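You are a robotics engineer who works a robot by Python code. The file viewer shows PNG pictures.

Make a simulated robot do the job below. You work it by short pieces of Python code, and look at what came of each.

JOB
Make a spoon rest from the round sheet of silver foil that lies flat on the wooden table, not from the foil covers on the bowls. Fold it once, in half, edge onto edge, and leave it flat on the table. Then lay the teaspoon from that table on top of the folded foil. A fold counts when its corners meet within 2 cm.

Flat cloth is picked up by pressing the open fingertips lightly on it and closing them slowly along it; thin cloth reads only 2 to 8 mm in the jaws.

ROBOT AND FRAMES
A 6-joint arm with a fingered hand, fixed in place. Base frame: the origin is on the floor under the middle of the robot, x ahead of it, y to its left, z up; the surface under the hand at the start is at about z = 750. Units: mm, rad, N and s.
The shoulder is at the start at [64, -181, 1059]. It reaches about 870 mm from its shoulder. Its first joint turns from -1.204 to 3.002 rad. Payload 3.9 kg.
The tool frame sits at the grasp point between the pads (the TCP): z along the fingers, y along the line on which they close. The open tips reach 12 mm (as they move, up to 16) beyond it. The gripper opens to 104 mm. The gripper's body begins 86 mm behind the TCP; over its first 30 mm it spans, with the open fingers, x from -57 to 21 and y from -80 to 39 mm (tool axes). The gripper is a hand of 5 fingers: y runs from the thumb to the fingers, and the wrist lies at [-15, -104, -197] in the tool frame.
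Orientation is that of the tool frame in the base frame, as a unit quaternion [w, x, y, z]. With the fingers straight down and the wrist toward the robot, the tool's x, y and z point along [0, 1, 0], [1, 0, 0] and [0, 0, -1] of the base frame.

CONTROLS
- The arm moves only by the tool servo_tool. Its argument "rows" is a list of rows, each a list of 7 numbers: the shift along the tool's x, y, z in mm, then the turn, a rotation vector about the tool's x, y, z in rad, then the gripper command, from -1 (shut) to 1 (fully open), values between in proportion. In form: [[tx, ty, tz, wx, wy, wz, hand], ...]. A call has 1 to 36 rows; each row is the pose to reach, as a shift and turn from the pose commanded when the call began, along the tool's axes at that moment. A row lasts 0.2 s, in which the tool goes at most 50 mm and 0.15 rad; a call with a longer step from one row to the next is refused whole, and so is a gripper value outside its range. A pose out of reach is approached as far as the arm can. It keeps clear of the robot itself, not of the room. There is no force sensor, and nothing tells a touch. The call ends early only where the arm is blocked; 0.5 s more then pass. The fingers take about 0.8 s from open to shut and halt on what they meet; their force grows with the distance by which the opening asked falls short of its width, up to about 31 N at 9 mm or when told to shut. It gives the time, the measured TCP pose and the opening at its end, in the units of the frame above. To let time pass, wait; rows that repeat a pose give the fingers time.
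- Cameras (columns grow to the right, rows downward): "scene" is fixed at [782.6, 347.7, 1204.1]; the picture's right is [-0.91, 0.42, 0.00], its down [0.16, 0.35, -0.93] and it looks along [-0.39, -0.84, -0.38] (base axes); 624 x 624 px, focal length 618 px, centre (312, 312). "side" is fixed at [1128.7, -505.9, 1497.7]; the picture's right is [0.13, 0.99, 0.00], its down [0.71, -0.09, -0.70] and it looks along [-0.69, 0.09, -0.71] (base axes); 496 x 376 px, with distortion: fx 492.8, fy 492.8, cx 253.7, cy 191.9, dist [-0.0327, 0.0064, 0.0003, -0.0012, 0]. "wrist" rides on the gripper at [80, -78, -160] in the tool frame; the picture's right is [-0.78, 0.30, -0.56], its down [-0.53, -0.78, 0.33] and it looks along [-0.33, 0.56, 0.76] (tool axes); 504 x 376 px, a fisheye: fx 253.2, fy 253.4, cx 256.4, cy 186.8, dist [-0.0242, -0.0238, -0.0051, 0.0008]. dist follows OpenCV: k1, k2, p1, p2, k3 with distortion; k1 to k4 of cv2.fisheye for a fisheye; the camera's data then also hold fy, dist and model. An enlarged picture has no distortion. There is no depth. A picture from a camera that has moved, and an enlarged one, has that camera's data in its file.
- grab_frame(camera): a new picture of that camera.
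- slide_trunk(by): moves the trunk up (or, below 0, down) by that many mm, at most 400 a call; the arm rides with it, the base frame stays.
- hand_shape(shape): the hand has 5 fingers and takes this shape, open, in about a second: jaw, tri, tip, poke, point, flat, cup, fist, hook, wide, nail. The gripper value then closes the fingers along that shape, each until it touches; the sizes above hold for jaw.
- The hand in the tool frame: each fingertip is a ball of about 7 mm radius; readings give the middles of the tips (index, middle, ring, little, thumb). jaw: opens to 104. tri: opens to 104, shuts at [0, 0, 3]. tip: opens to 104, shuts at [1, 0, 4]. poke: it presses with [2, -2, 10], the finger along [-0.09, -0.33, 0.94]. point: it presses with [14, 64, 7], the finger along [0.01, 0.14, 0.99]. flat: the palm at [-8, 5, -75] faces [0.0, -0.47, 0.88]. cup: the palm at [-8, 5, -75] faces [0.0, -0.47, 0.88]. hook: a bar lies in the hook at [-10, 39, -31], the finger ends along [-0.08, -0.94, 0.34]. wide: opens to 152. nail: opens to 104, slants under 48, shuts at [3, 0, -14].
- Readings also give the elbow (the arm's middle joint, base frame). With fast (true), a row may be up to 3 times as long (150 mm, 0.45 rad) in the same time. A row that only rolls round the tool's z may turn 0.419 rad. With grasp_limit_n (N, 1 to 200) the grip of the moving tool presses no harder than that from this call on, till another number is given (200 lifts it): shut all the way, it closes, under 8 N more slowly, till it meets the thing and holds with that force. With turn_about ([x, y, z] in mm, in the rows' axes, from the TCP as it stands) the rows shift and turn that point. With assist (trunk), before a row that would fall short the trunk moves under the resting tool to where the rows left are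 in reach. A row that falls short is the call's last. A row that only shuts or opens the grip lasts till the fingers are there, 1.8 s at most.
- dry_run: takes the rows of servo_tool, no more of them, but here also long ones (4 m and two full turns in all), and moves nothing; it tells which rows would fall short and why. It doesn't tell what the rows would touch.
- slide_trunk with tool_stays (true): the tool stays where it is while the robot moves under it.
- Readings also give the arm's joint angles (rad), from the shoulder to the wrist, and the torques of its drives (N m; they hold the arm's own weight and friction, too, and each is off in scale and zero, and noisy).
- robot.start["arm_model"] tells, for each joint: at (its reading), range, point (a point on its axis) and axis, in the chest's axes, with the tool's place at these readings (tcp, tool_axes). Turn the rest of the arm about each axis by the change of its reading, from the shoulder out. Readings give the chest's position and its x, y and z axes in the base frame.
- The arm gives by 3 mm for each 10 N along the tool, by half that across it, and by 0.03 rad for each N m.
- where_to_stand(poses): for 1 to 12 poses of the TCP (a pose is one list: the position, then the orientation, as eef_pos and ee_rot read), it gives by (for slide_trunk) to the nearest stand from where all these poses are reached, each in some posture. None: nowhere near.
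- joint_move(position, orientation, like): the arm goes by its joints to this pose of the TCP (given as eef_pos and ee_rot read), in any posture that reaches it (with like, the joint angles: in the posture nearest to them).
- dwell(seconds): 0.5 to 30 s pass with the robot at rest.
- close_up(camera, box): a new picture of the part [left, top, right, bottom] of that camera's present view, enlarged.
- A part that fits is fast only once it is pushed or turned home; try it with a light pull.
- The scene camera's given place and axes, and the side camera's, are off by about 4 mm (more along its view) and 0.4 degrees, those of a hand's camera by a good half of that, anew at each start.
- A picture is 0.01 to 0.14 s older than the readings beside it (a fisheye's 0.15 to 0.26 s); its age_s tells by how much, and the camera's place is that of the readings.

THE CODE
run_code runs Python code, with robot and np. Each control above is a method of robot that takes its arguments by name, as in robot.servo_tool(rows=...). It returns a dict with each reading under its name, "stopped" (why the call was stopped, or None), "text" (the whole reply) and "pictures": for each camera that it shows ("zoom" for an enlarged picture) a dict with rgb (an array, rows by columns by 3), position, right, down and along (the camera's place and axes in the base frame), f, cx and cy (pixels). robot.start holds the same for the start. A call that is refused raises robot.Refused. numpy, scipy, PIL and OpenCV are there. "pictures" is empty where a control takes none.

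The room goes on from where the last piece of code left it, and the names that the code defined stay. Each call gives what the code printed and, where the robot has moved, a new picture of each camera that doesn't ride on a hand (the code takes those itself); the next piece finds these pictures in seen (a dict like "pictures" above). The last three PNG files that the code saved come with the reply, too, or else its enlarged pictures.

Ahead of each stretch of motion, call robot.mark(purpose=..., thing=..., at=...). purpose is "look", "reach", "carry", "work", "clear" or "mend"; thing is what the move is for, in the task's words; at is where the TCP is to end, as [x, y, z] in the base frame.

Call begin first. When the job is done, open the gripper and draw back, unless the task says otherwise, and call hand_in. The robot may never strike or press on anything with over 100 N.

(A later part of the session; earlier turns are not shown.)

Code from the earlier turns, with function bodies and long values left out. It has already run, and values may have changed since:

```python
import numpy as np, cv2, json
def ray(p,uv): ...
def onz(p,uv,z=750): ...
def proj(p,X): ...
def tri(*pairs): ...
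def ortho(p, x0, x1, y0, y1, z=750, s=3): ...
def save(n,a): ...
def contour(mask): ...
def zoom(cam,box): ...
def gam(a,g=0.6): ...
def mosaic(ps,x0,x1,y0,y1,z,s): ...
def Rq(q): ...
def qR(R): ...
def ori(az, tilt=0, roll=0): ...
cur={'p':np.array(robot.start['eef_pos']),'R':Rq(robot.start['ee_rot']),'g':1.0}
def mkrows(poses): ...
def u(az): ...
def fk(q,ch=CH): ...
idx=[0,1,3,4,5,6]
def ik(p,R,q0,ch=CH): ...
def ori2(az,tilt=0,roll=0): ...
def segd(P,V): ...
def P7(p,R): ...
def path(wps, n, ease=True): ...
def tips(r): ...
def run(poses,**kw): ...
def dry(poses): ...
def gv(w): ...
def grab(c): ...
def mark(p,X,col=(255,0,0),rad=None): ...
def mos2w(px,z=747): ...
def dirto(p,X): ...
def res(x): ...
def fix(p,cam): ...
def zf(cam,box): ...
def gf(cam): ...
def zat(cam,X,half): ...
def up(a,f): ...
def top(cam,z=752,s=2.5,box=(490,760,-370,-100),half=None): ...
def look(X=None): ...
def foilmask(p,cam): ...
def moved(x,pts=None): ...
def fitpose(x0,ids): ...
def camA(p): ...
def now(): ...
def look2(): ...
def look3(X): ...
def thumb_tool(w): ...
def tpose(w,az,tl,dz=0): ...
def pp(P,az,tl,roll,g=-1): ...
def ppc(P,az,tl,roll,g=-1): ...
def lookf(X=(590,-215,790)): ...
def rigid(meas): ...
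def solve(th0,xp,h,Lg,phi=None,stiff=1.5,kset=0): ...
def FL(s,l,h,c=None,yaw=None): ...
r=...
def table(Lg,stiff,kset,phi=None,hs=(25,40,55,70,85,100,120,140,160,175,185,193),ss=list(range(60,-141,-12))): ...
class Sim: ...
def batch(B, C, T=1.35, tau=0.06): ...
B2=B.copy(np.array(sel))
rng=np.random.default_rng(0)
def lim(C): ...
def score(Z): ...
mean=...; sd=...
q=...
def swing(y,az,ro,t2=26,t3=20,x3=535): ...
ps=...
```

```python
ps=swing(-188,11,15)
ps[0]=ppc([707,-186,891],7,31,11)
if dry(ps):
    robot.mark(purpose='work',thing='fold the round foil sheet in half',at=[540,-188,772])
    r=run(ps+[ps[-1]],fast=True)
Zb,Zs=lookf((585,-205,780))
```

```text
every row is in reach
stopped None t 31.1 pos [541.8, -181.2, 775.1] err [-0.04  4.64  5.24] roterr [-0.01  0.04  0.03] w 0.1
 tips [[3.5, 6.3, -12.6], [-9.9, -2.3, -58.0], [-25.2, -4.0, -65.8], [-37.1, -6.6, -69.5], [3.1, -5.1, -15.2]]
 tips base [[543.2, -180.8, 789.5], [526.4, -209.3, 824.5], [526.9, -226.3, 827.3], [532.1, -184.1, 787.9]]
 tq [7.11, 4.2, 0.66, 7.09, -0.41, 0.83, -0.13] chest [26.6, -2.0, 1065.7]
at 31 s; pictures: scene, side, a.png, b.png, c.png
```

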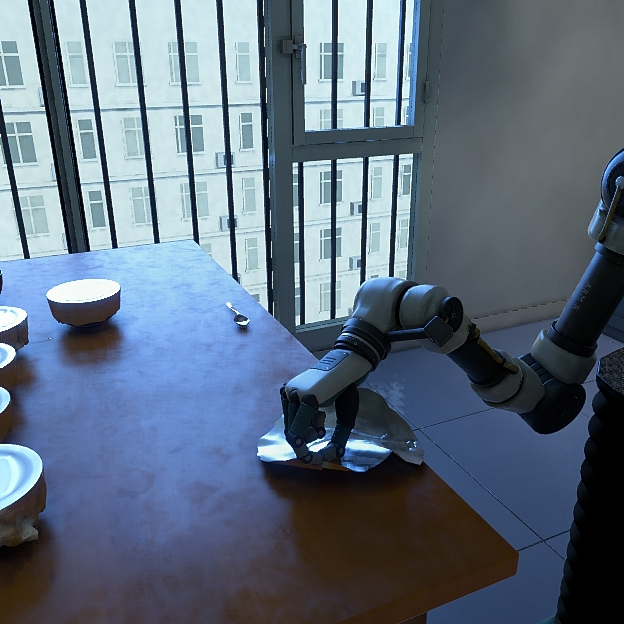

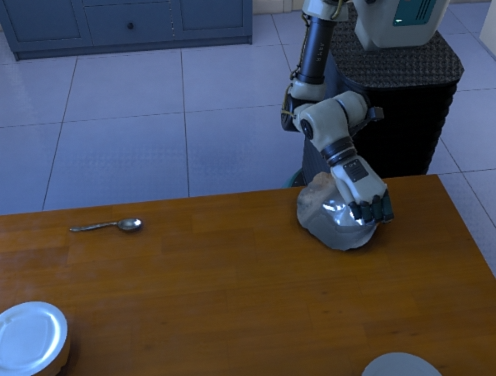

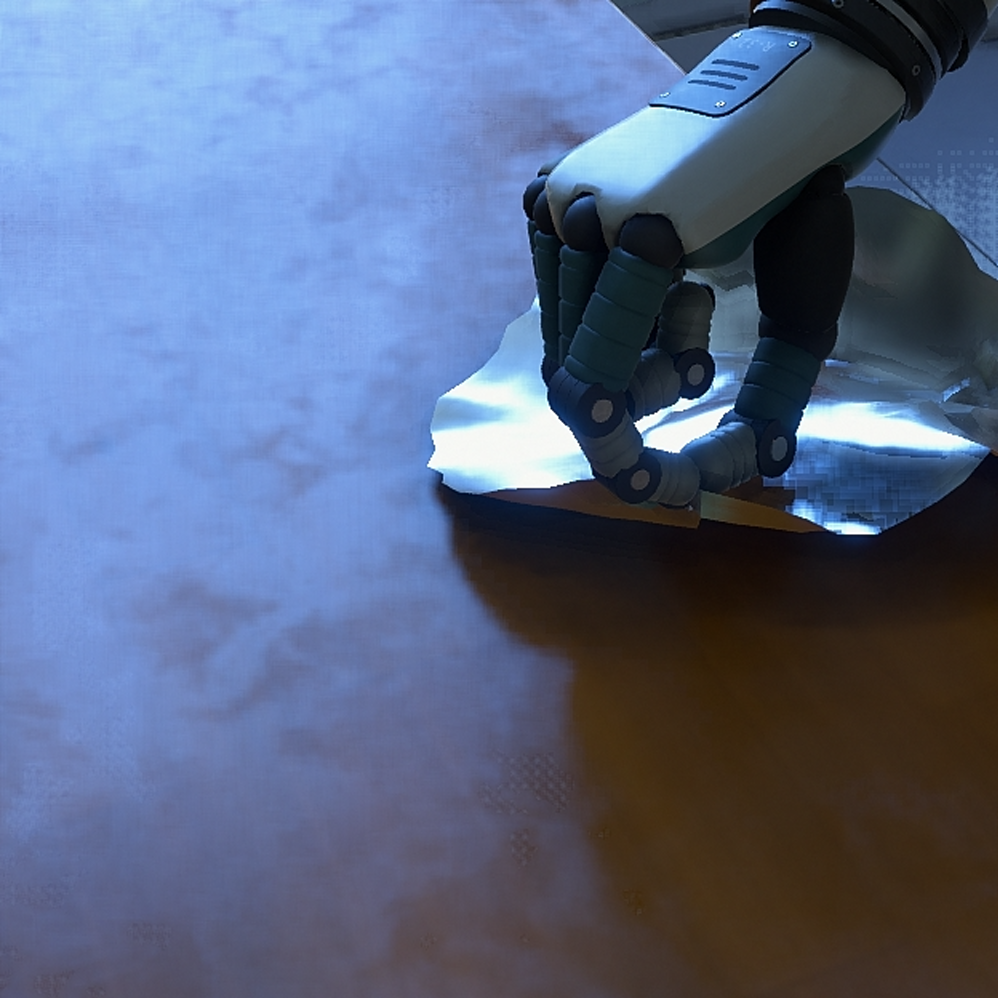

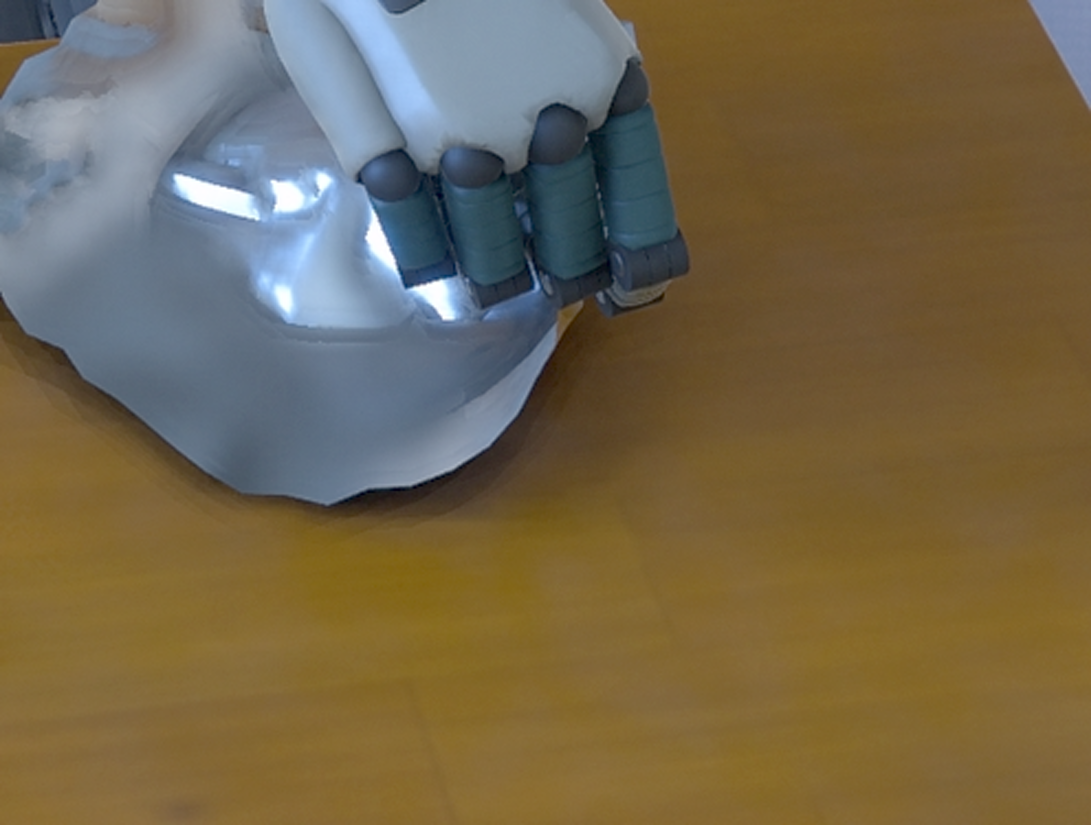

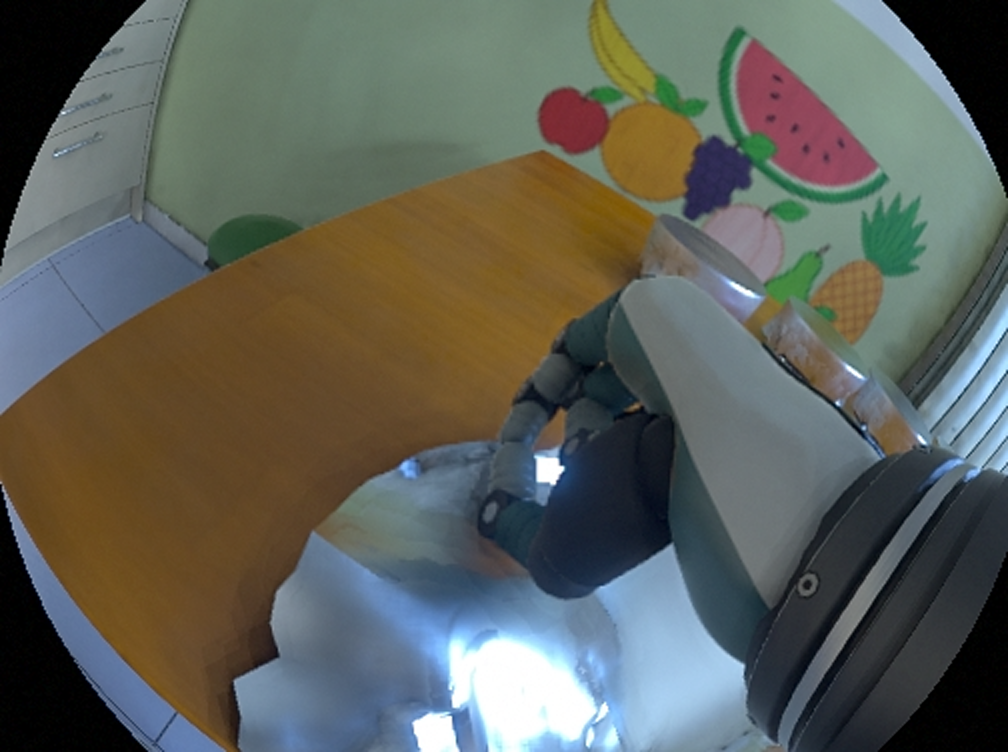

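```python
Zb=zat('scene',[490,-250,780],100);Zs=zat('side',[490,-250,780],62);Zw=zf('wrist',[80,190,360,376])
save('a.png',up(gam(Zb['rgb'],0.75),1.6));save('b.png',up(gam(Zs['rgb']),2.2));save('c.png',up(gam(Zw['rgb'],0.8),2))
```

```text
at 31 s; pictures: a.png, b.png, c.png
```

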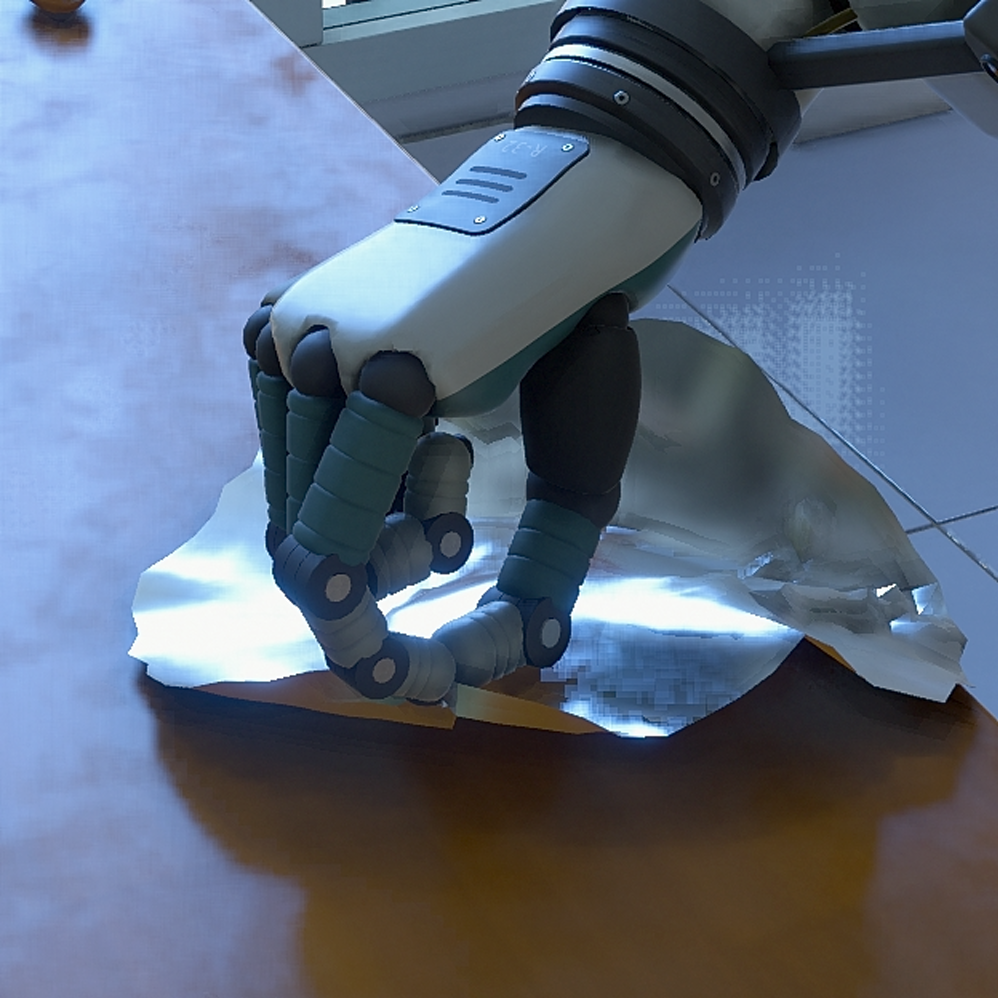

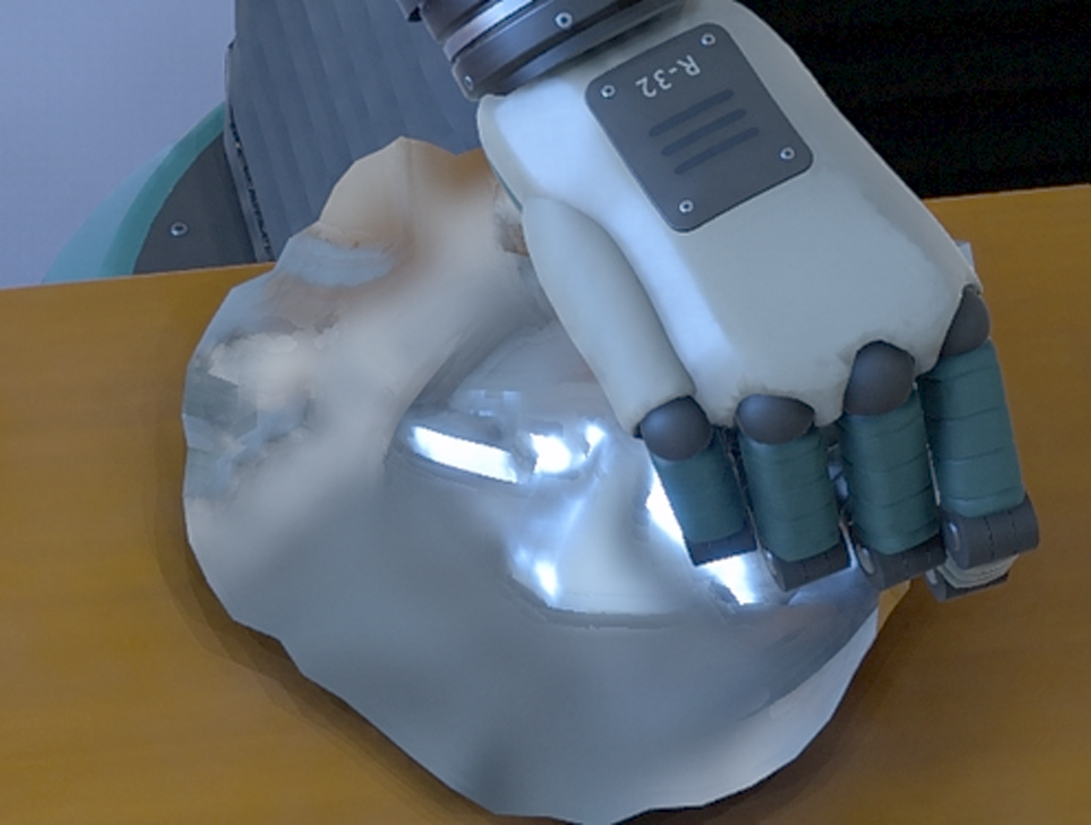

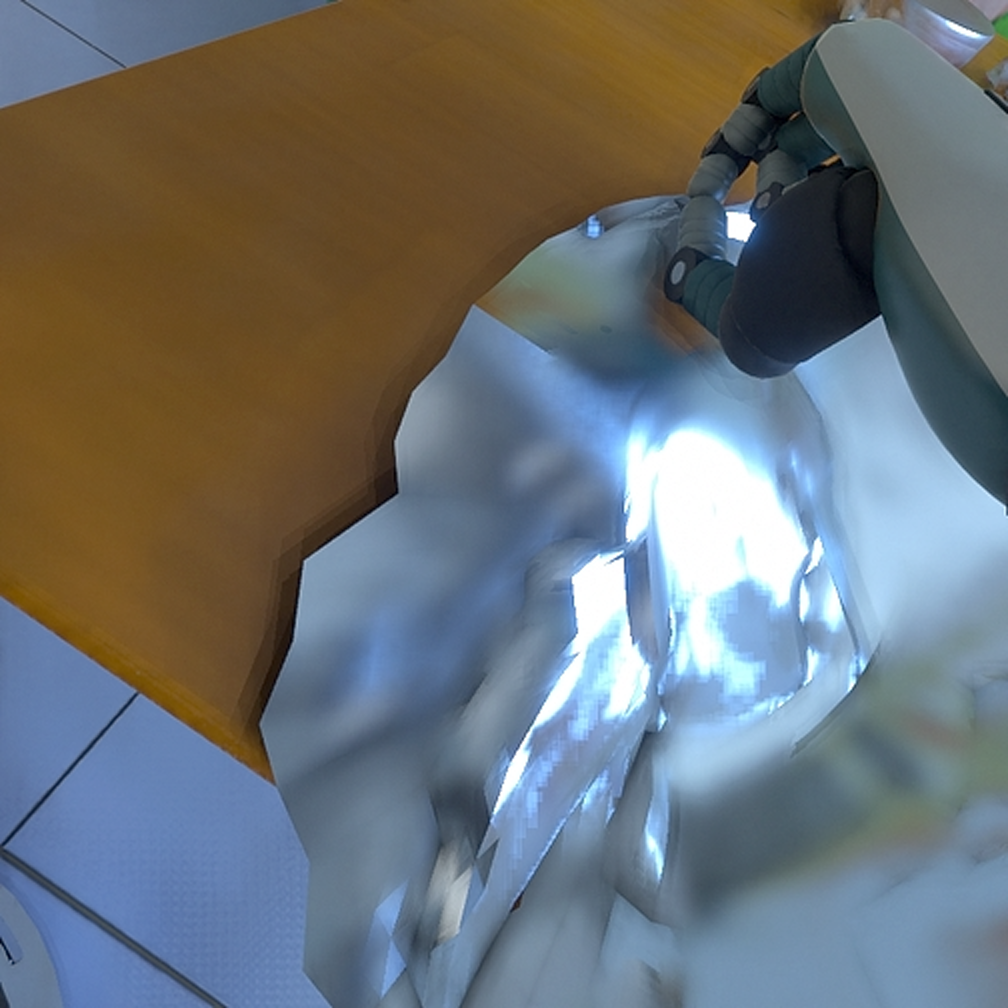

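```python
robot.mark(purpose='mend',thing='round foil sheet, drawn back from the table edge',at=[705,-272,785])
ps=path([ppc([580,-235,795],12,18,10),ppc([635,-268,798],12,15,4),ppc([705,-272,800],12,12,0)],18)
if dry(ps):
    r=run(ps)
def look4(X,hs=105,hd=65,wb=[60,170,360,376]):
    Zb=zat('scene',X,hs);Zs=zat('side',X,hd);Zw=zf('wrist',wb)
    save('a.png',up(gam(Zb['rgb'],0.8),1.6));save('b.png',up(gam(Zs['rgb']),2.2));save('c.png',up(gam(Zw['rgb'],0.8),2));return Zb,Zs,Zw
Zb,Zs,Zw=look4([625,-285,785])
```

```text
every row is in reach
stopped None t 35.0 pos [709.0, -272.9, 784.7] err [-1.57  1.19  1.17] roterr [-0.19  0.25  0.19] w 0.1
 tips [[3.5, 6.3, -12.6], [-9.9, -2.3, -58.0], [-25.2, -4.0, -65.8], [-37.1, -6.6, -69.5], [2.6, -4.3, -16.0]]
 tips base [[711.7, -268.8, 798.4], [696.9, -285.8, 840.9], [696.8, -301.5, 848.0], [701.1, -272.0, 799.4]]
 tq [16.01, 4.04, 0.41, 7.53, -0.69, 0.89, -0.2] chest [29.5, -3.4, 1065.7]
at 35 s; pictures: scene, side, a.png, b.png, c.png
```

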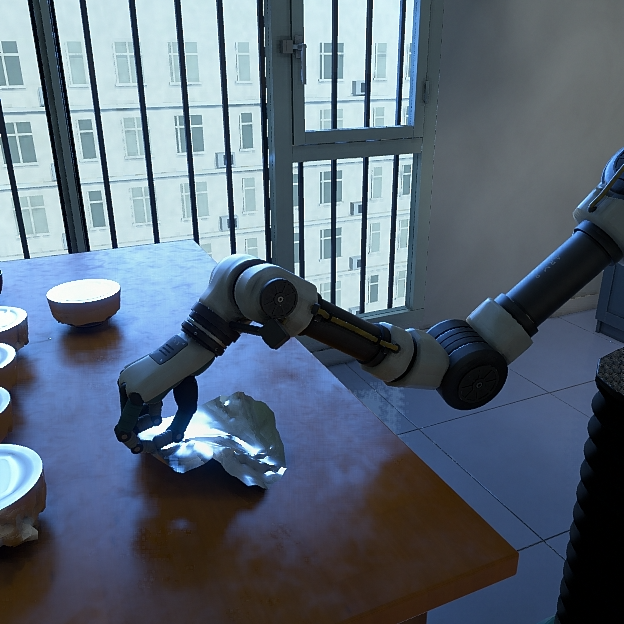

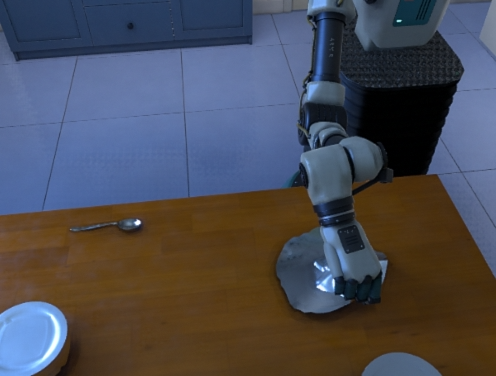

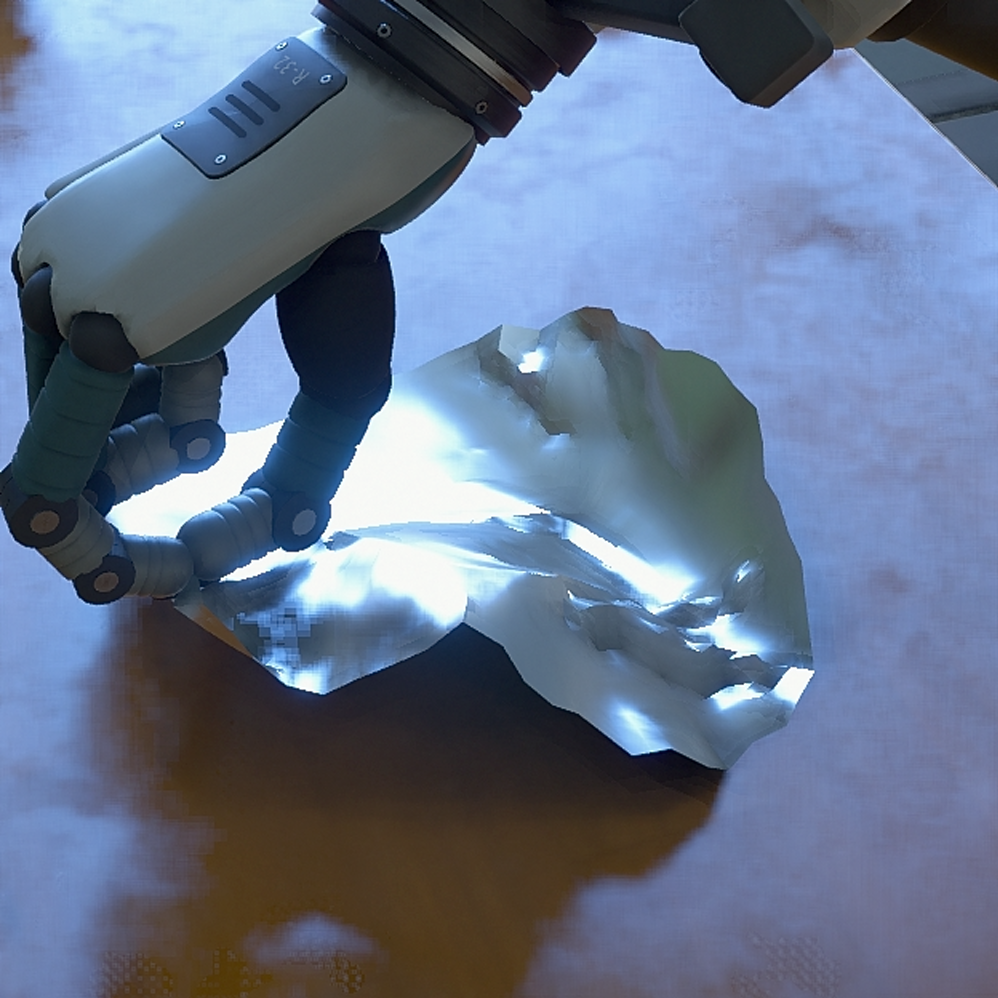

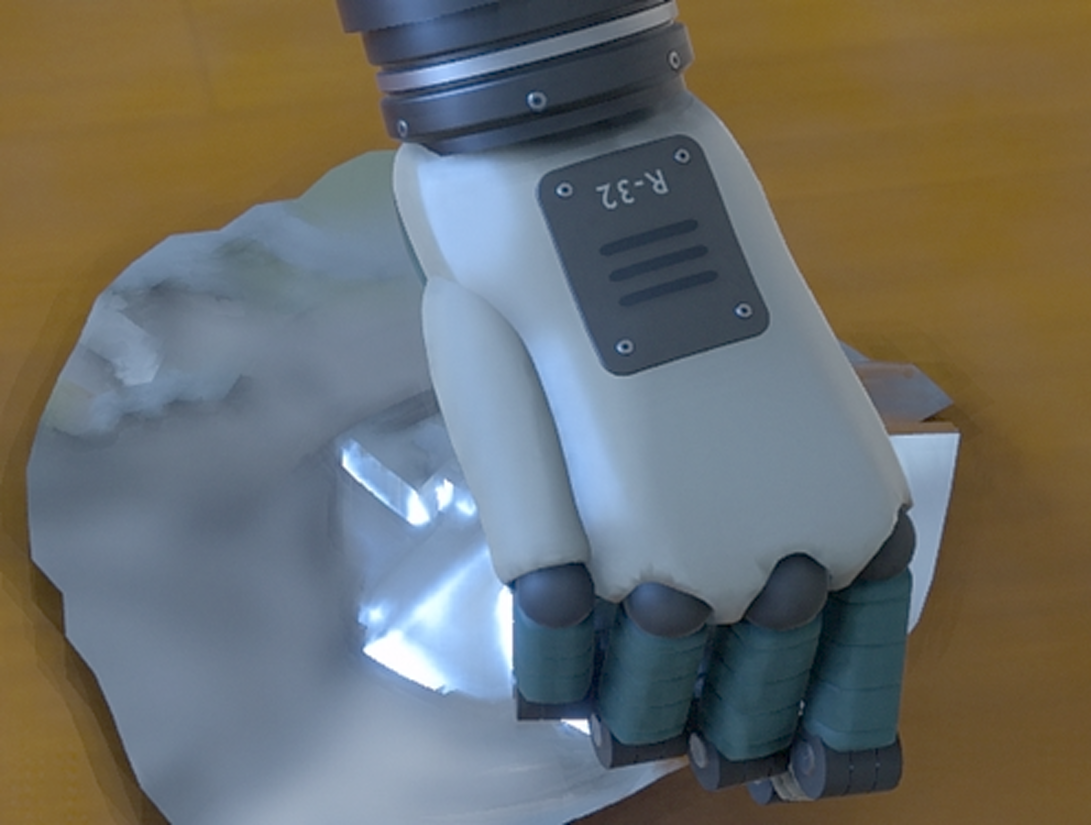

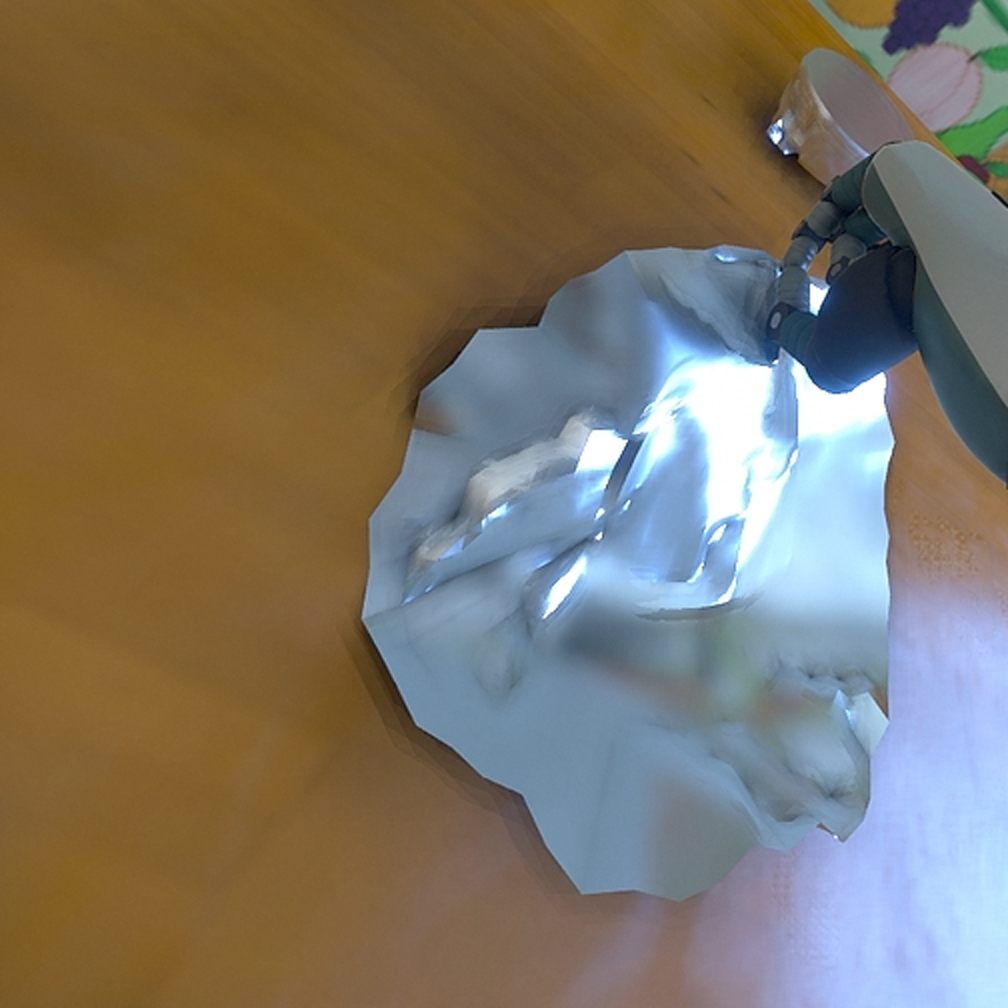

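```python
pts={11:((322,695),(722,246)),15:((463,622),(628,250)),19:((578,712),(538,325)),20:((632,755),(478,329)),22:((722,770),(422,391)),25:((788,724),(370,521)),27:((814,670),(362,617)),33:((765,478),(524,796)),35:((756,408),(582,893)),37:((718,365),(678,900)),39:((665,349),(755,846)),42:((590,307),(845,841)),46:((501,324),(888,720))}
me={}
for k,(a,b) in pts.items():
    X,e=tri((Zb,np.array(a)/1.6),(Zw,np.array(b)/2));print(k,X.round(0),np.round(e,1),'side px',(proj(Zs,X)[0]*2.2).round(0));me[k]=X
print(onz(Zs,np.array([(33,558),(63,590),(65,612),(138,808)])/2.2,755))
```

```text
11 [ 691. -233.  787.] [8.5 8.5] side px [884. 642.]
15 [ 656. -210.  805.] [1. 1.] side px [953. 437.]
19 [ 631. -205.  776.] [0.7 0.7] side px [912. 425.]
20 [ 622. -193.  769.] [0.7 0.7] side px [949. 404.]
22 [ 602. -194.  757.] [2.7 2.7] side px [906. 364.]
25 [ 577. -211.  751.] [1.1 1.1] side px [796. 303.]
27 [ 564. -226.  752.] [1.1 1.1] side px [715. 260.]
33 [ 557. -276.  778.] [1.1 1.1] side px [510. 187.]
35 [ 553. -291.  790.] [0.9 0.9] side px [447. 146.]
37 [ 557. -309.  795.] [1. 1.] side px [373. 155.]
39 [ 566. -326.  793.] [0.8 0.8] side px [305. 198.]
42 [ 574. -359.  791.] [2.1 2.1] side px [164. 250.]
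46 [ 596. -382.  780.] [0. 0.] side px [ 79. 372.]
[[ 625.86 -396.12  755.  ]
 [ 634.85 -391.1   755.  ]
 [ 640.43 -391.63  755.  ]
 [ 689.55 -384.89  755.  ]]
at 35 s; pictures: none, as the robot has not moved
```

```python
for az in (60,70,80,88):
    for ro in (0,5):
        qq,e=ik(np.array([630,-297,760.]),ori(az,0,ro),np.array(r['joint angles']));q2,e2=ik(np.array([630,-297,850.]),ori(az,0,ro),qq);print(az,ro,qq[idx],round(e,1),q2[idx],round(e2,1))
ps=[(cur['p'],cur['R'],gv(8)),(cur['p']+[0,0,1],cur['R'],gv(18))]
sv=dict(cur);cur['p']=ps[-1][0];cur['g']=gv(18)
ps+=path([(cur['p']+[-3,0,28],ori(14,10),gv(30)),([675,-283,850],ori(40,4),gv(70)),([632,-297,850],ori(72,0),1.0)],14)
cur.update(sv)
dry(ps)
```

```text
60 0 [ 1.    0.37  1.28  0.89 -1.76 -0.95] 0.0 [ 1.13  0.39  1.34  0.93 -1.92 -0.83] 0.0
60 5 [ 1.07  0.36  1.15  0.91 -1.79 -0.95] 0.0 [ 1.19  0.38  1.23  0.95 -1.95 -0.83] 0.0
70 0 [ 1.08  0.35  1.15  0.91 -1.83 -1.14] 0.0 [ 1.2   0.37  1.22  0.95 -1.98 -1.01] 0.0
70 5 [ 1.16  0.34  0.99  0.9  -1.86 -1.15] 0.0 [ 1.27  0.36  1.08  0.94 -2.01 -1.02] 0.0
80 0 [ 1.17  0.33  0.99  0.89 -1.9  -1.34] 0.0 [ 1.28  0.35  1.07  0.94 -2.05 -1.2 ] 0.0
80 5 [ 1.27  0.31  0.78  0.84 -1.91 -1.38] 0.0 [ 1.37  0.33  0.9   0.89 -2.07 -1.23] 0.0
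88 0 [ 1.25  0.31  0.83  0.85 -1.94 -1.52] 0.0 [ 1.35  0.33  0.94  0.91 -2.09 -1.37] 0.0
88 5 [ 1.42  0.29  0.51  0.75 -1.9  -1.6 ] 0.0 [ 1.46  0.3   0.71  0.82 -2.09 -1.42] 0.0
every row is in reach
at 35 s; pictures: scene, side
```

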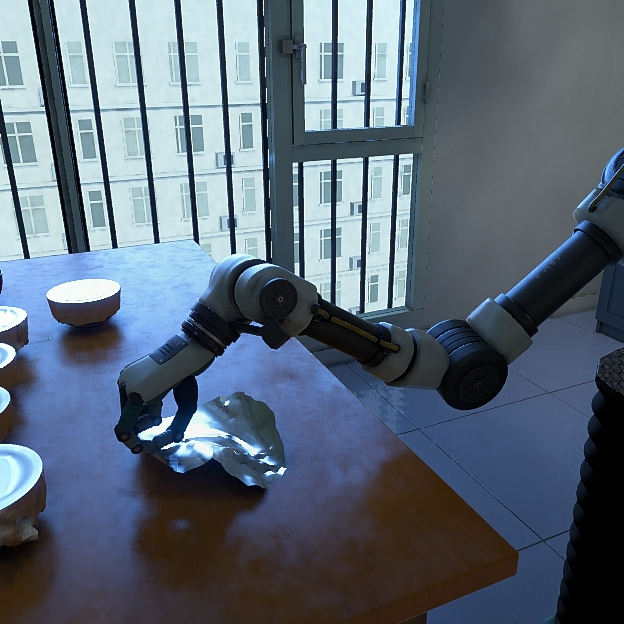

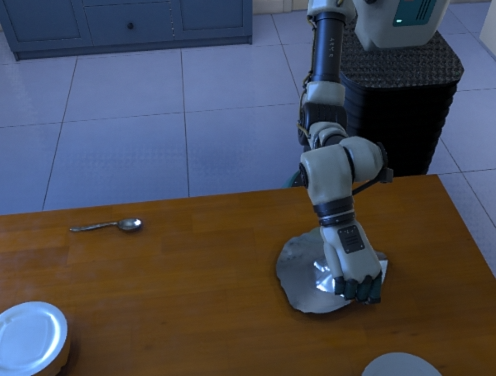

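```python
robot.mark(purpose='clear',thing='round foil sheet',at=[700,-275,822])
p0=cur['p'].copy();R_=cur['R']
ps=[(p0,R_,gv(6)),(p0,R_,gv(14)),(p0+[0,0,3],R_,gv(20)),(p0+[-1,0,11],ori(13,11),gv(24)),(p0+[-3,0,22],ori(15,10),gv(28)),(p0+[-6,-1,32],ori(18,9),gv(32)),(p0+[-9,-2,38],ori(21,8),gv(36))]
r=run(ps,grasp_limit_n=200)
Zb,Zs,Zw=look4([628,-290,785])
```

```text
stopped None t 37.6 pos [699.8, -275.7, 824.4] err [-1.77  0.39  2.87] roterr [-0.21 -0.18 -0.26] w 35.1
 tips [[1.5, 25.4, -13.4], [-8.7, -4.3, -46.6], [-25.0, -7.0, -54.4], [-36.0, -8.0, -62.1], [2.1, -25.6, -14.8]]
 tips base [[720.9, -265.8, 841.3], [692.7, -287.6, 869.9], [695.1, -304.1, 877.3], [673.4, -283.6, 835.4]]
 tq [16.76, 4.7, 0.22, 6.7, -0.39, 0.72, -0.16] chest [29.5, -3.6, 1065.7]
at 38 s; pictures: scene, side, a.png, b.png, c.png
```

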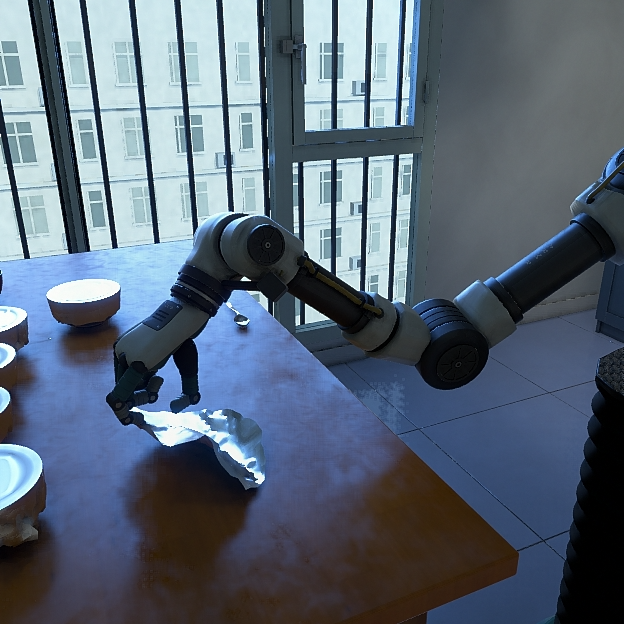

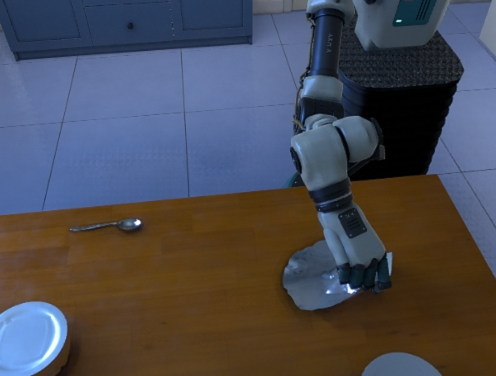

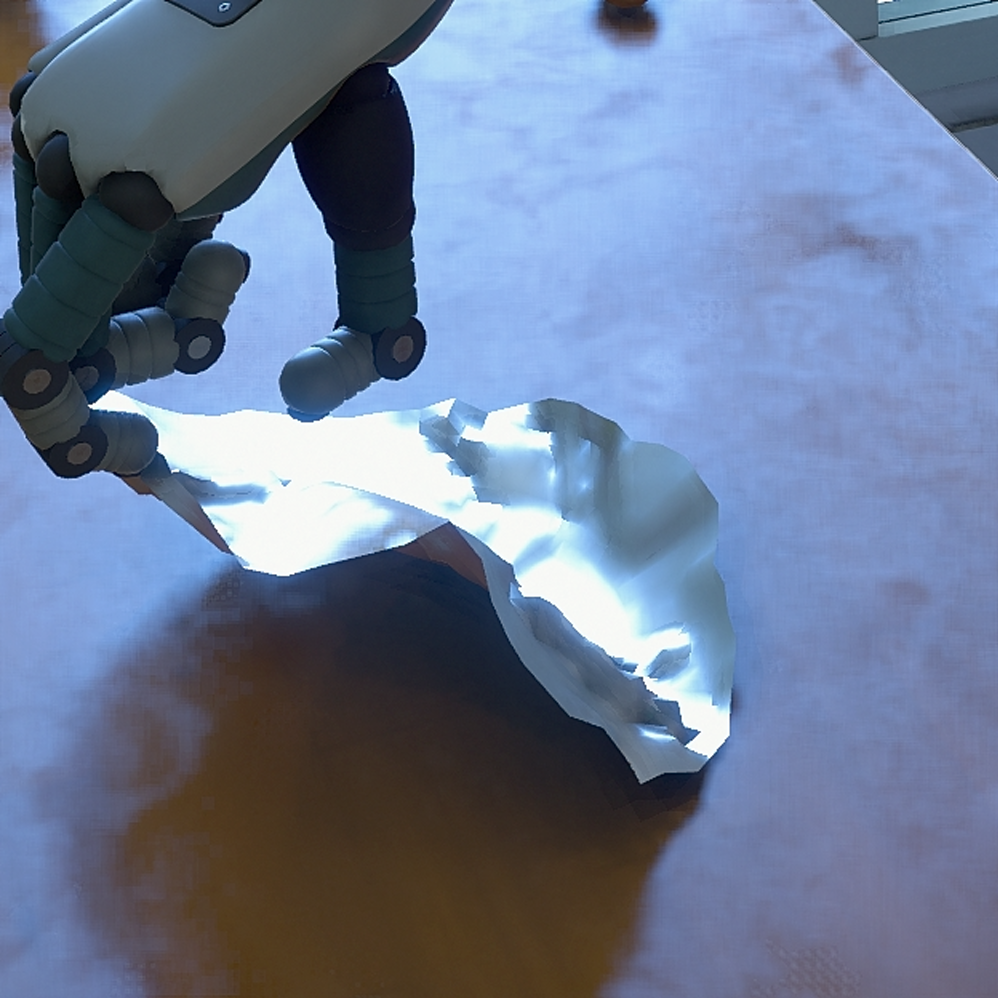

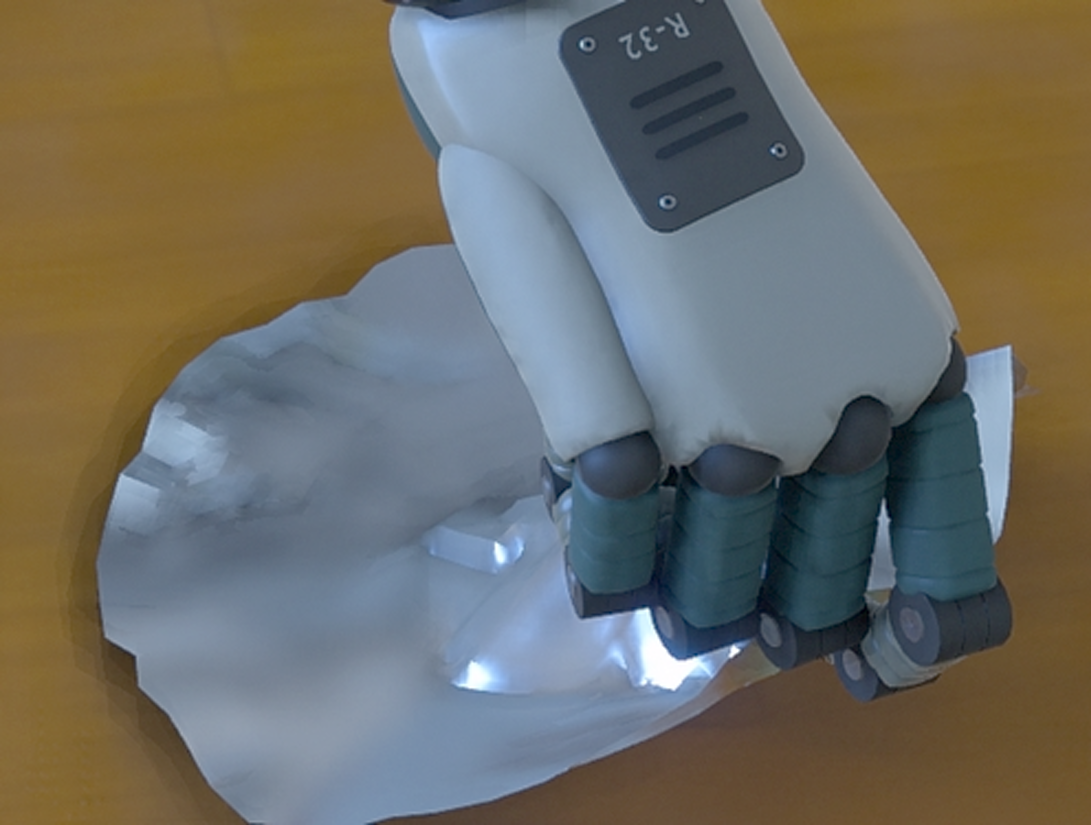

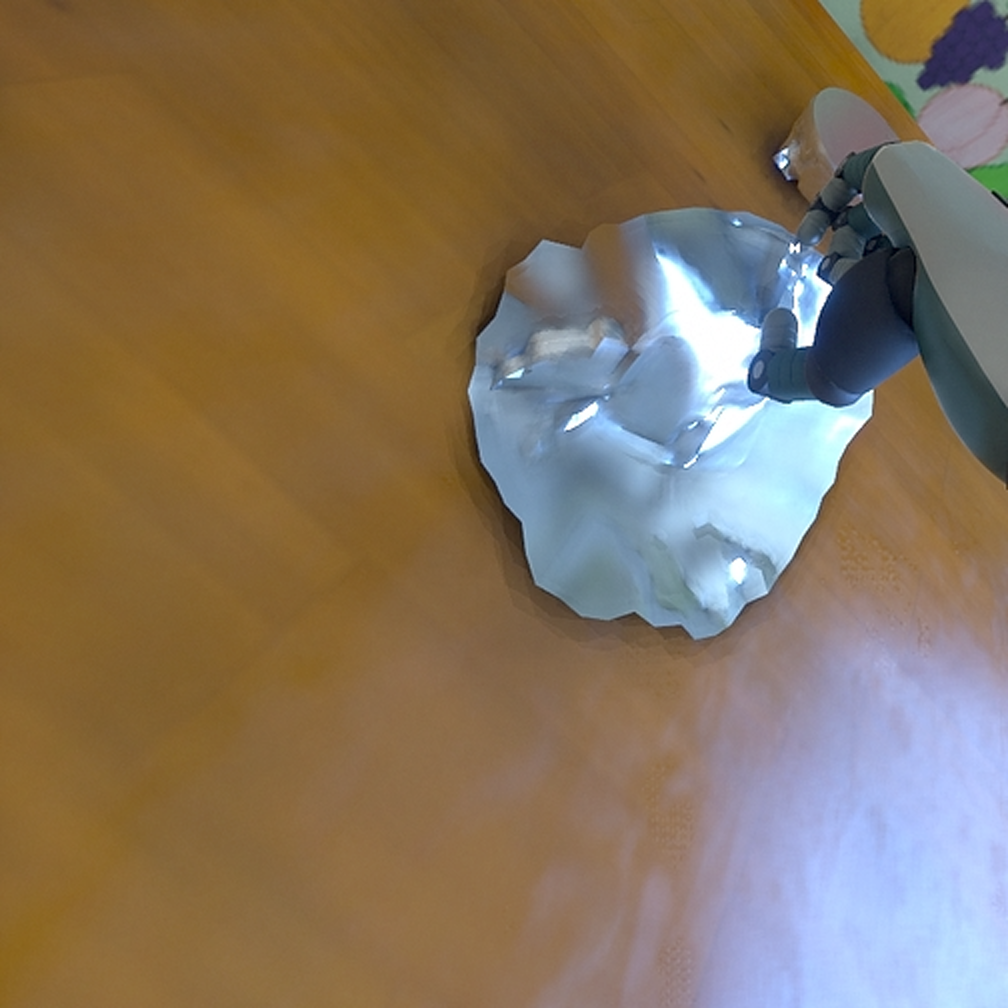

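```python
T=tips(r)
Zp=zat('scene',T[0]+[-5,0,-6],22);save('a.png',up(gam(Zp['rgb']),1.5))
Zq=zf('wrist',[215,170,285,240]);save('c.png',up(gam(Zq['rgb']),2))
```

```text
at 38 s; pictures: a.png, c.png
```

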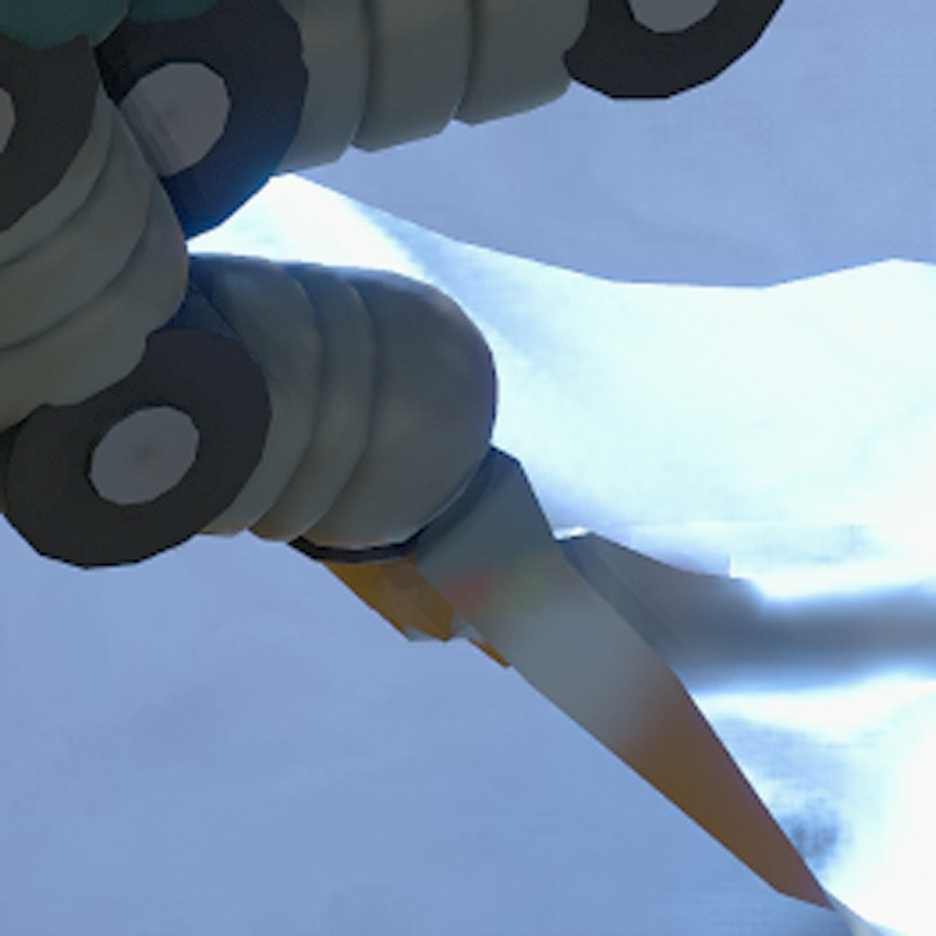

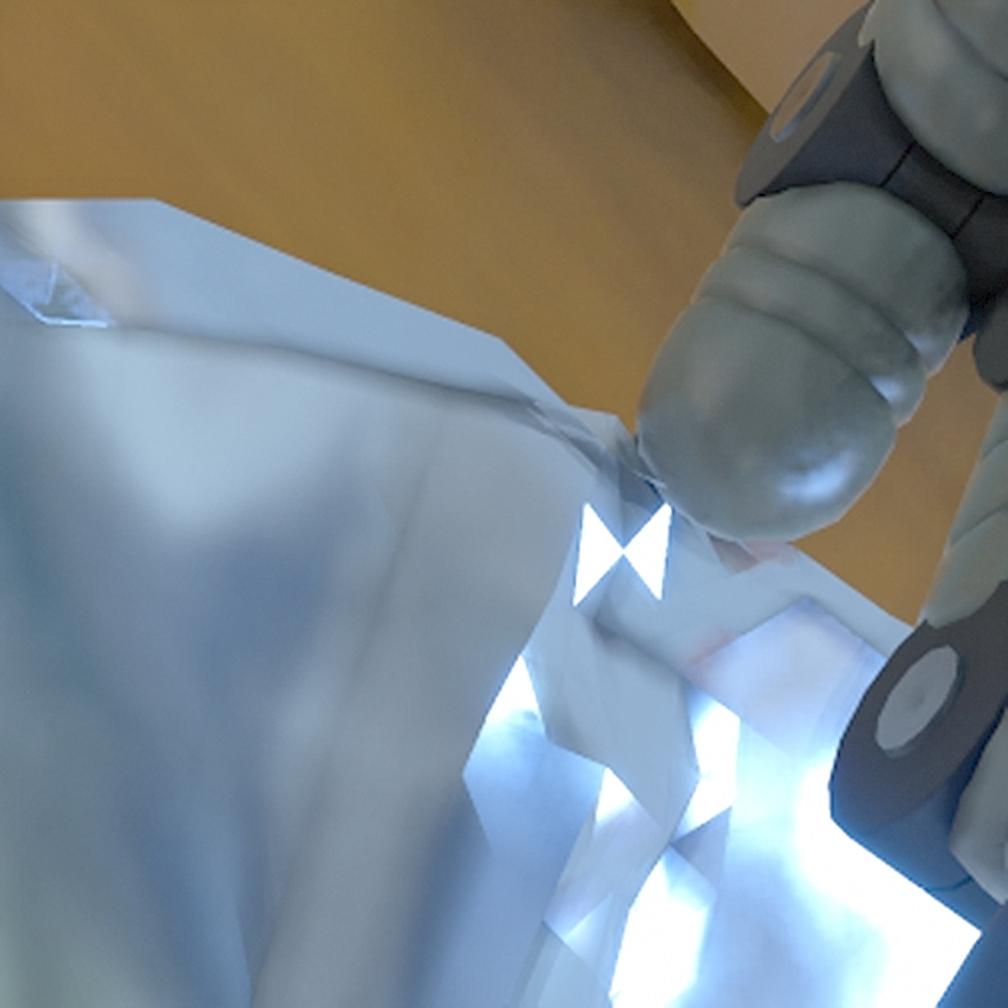

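```python
robot.mark(purpose='mend',thing='foil rim hooked on the fingernail',at=[675,-288,835])
I0=cur['p']+cur['R'].apply([1.5,25.4,-13.4])
def idx_tool(w): return np.array([1.0,(w+14.5)/2,np.interp(w,[48,75,104],[-13.4,-3,2.2])])
ps=[]
for k,w in enumerate((43,50,58,66,75,84,94,104)):
    f=(k+1)/8;R=ori(21+6*f,8*(1-f));ps.append((I0+[0,0,-10*f]-R.apply(idx_tool(w)),R,gv(w)))
r=run(ps)
Zb,Zs,Zw=look4([638,-290,785],wb=[60,140,360,376])
```

```text
stopped None t 39.6 pos [668.5, -293.5, 832.3] err [-1.94  0.63  1.77] roterr [-0.1   0.06 -0.17] w 99.4
 tips [[0.4, 59.3, 1.7], [-8.7, -4.3, -46.6], [-25.0, -7.0, -54.4], [-36.0, -8.0, -62.1], [-0.2, -59.4, 2.5]]
 tips base [[721.1, -266.1, 830.7], [668.6, -303.3, 878.9], [673.6, -319.0, 886.7], [615.7, -320.8, 829.7]]
 tq [16.36, 4.61, 0.27, 6.73, -0.4, 0.62, -0.15] chest [29.4, -3.7, 1065.7]
at 40 s; pictures: scene, side, a.png, b.png, c.png
```

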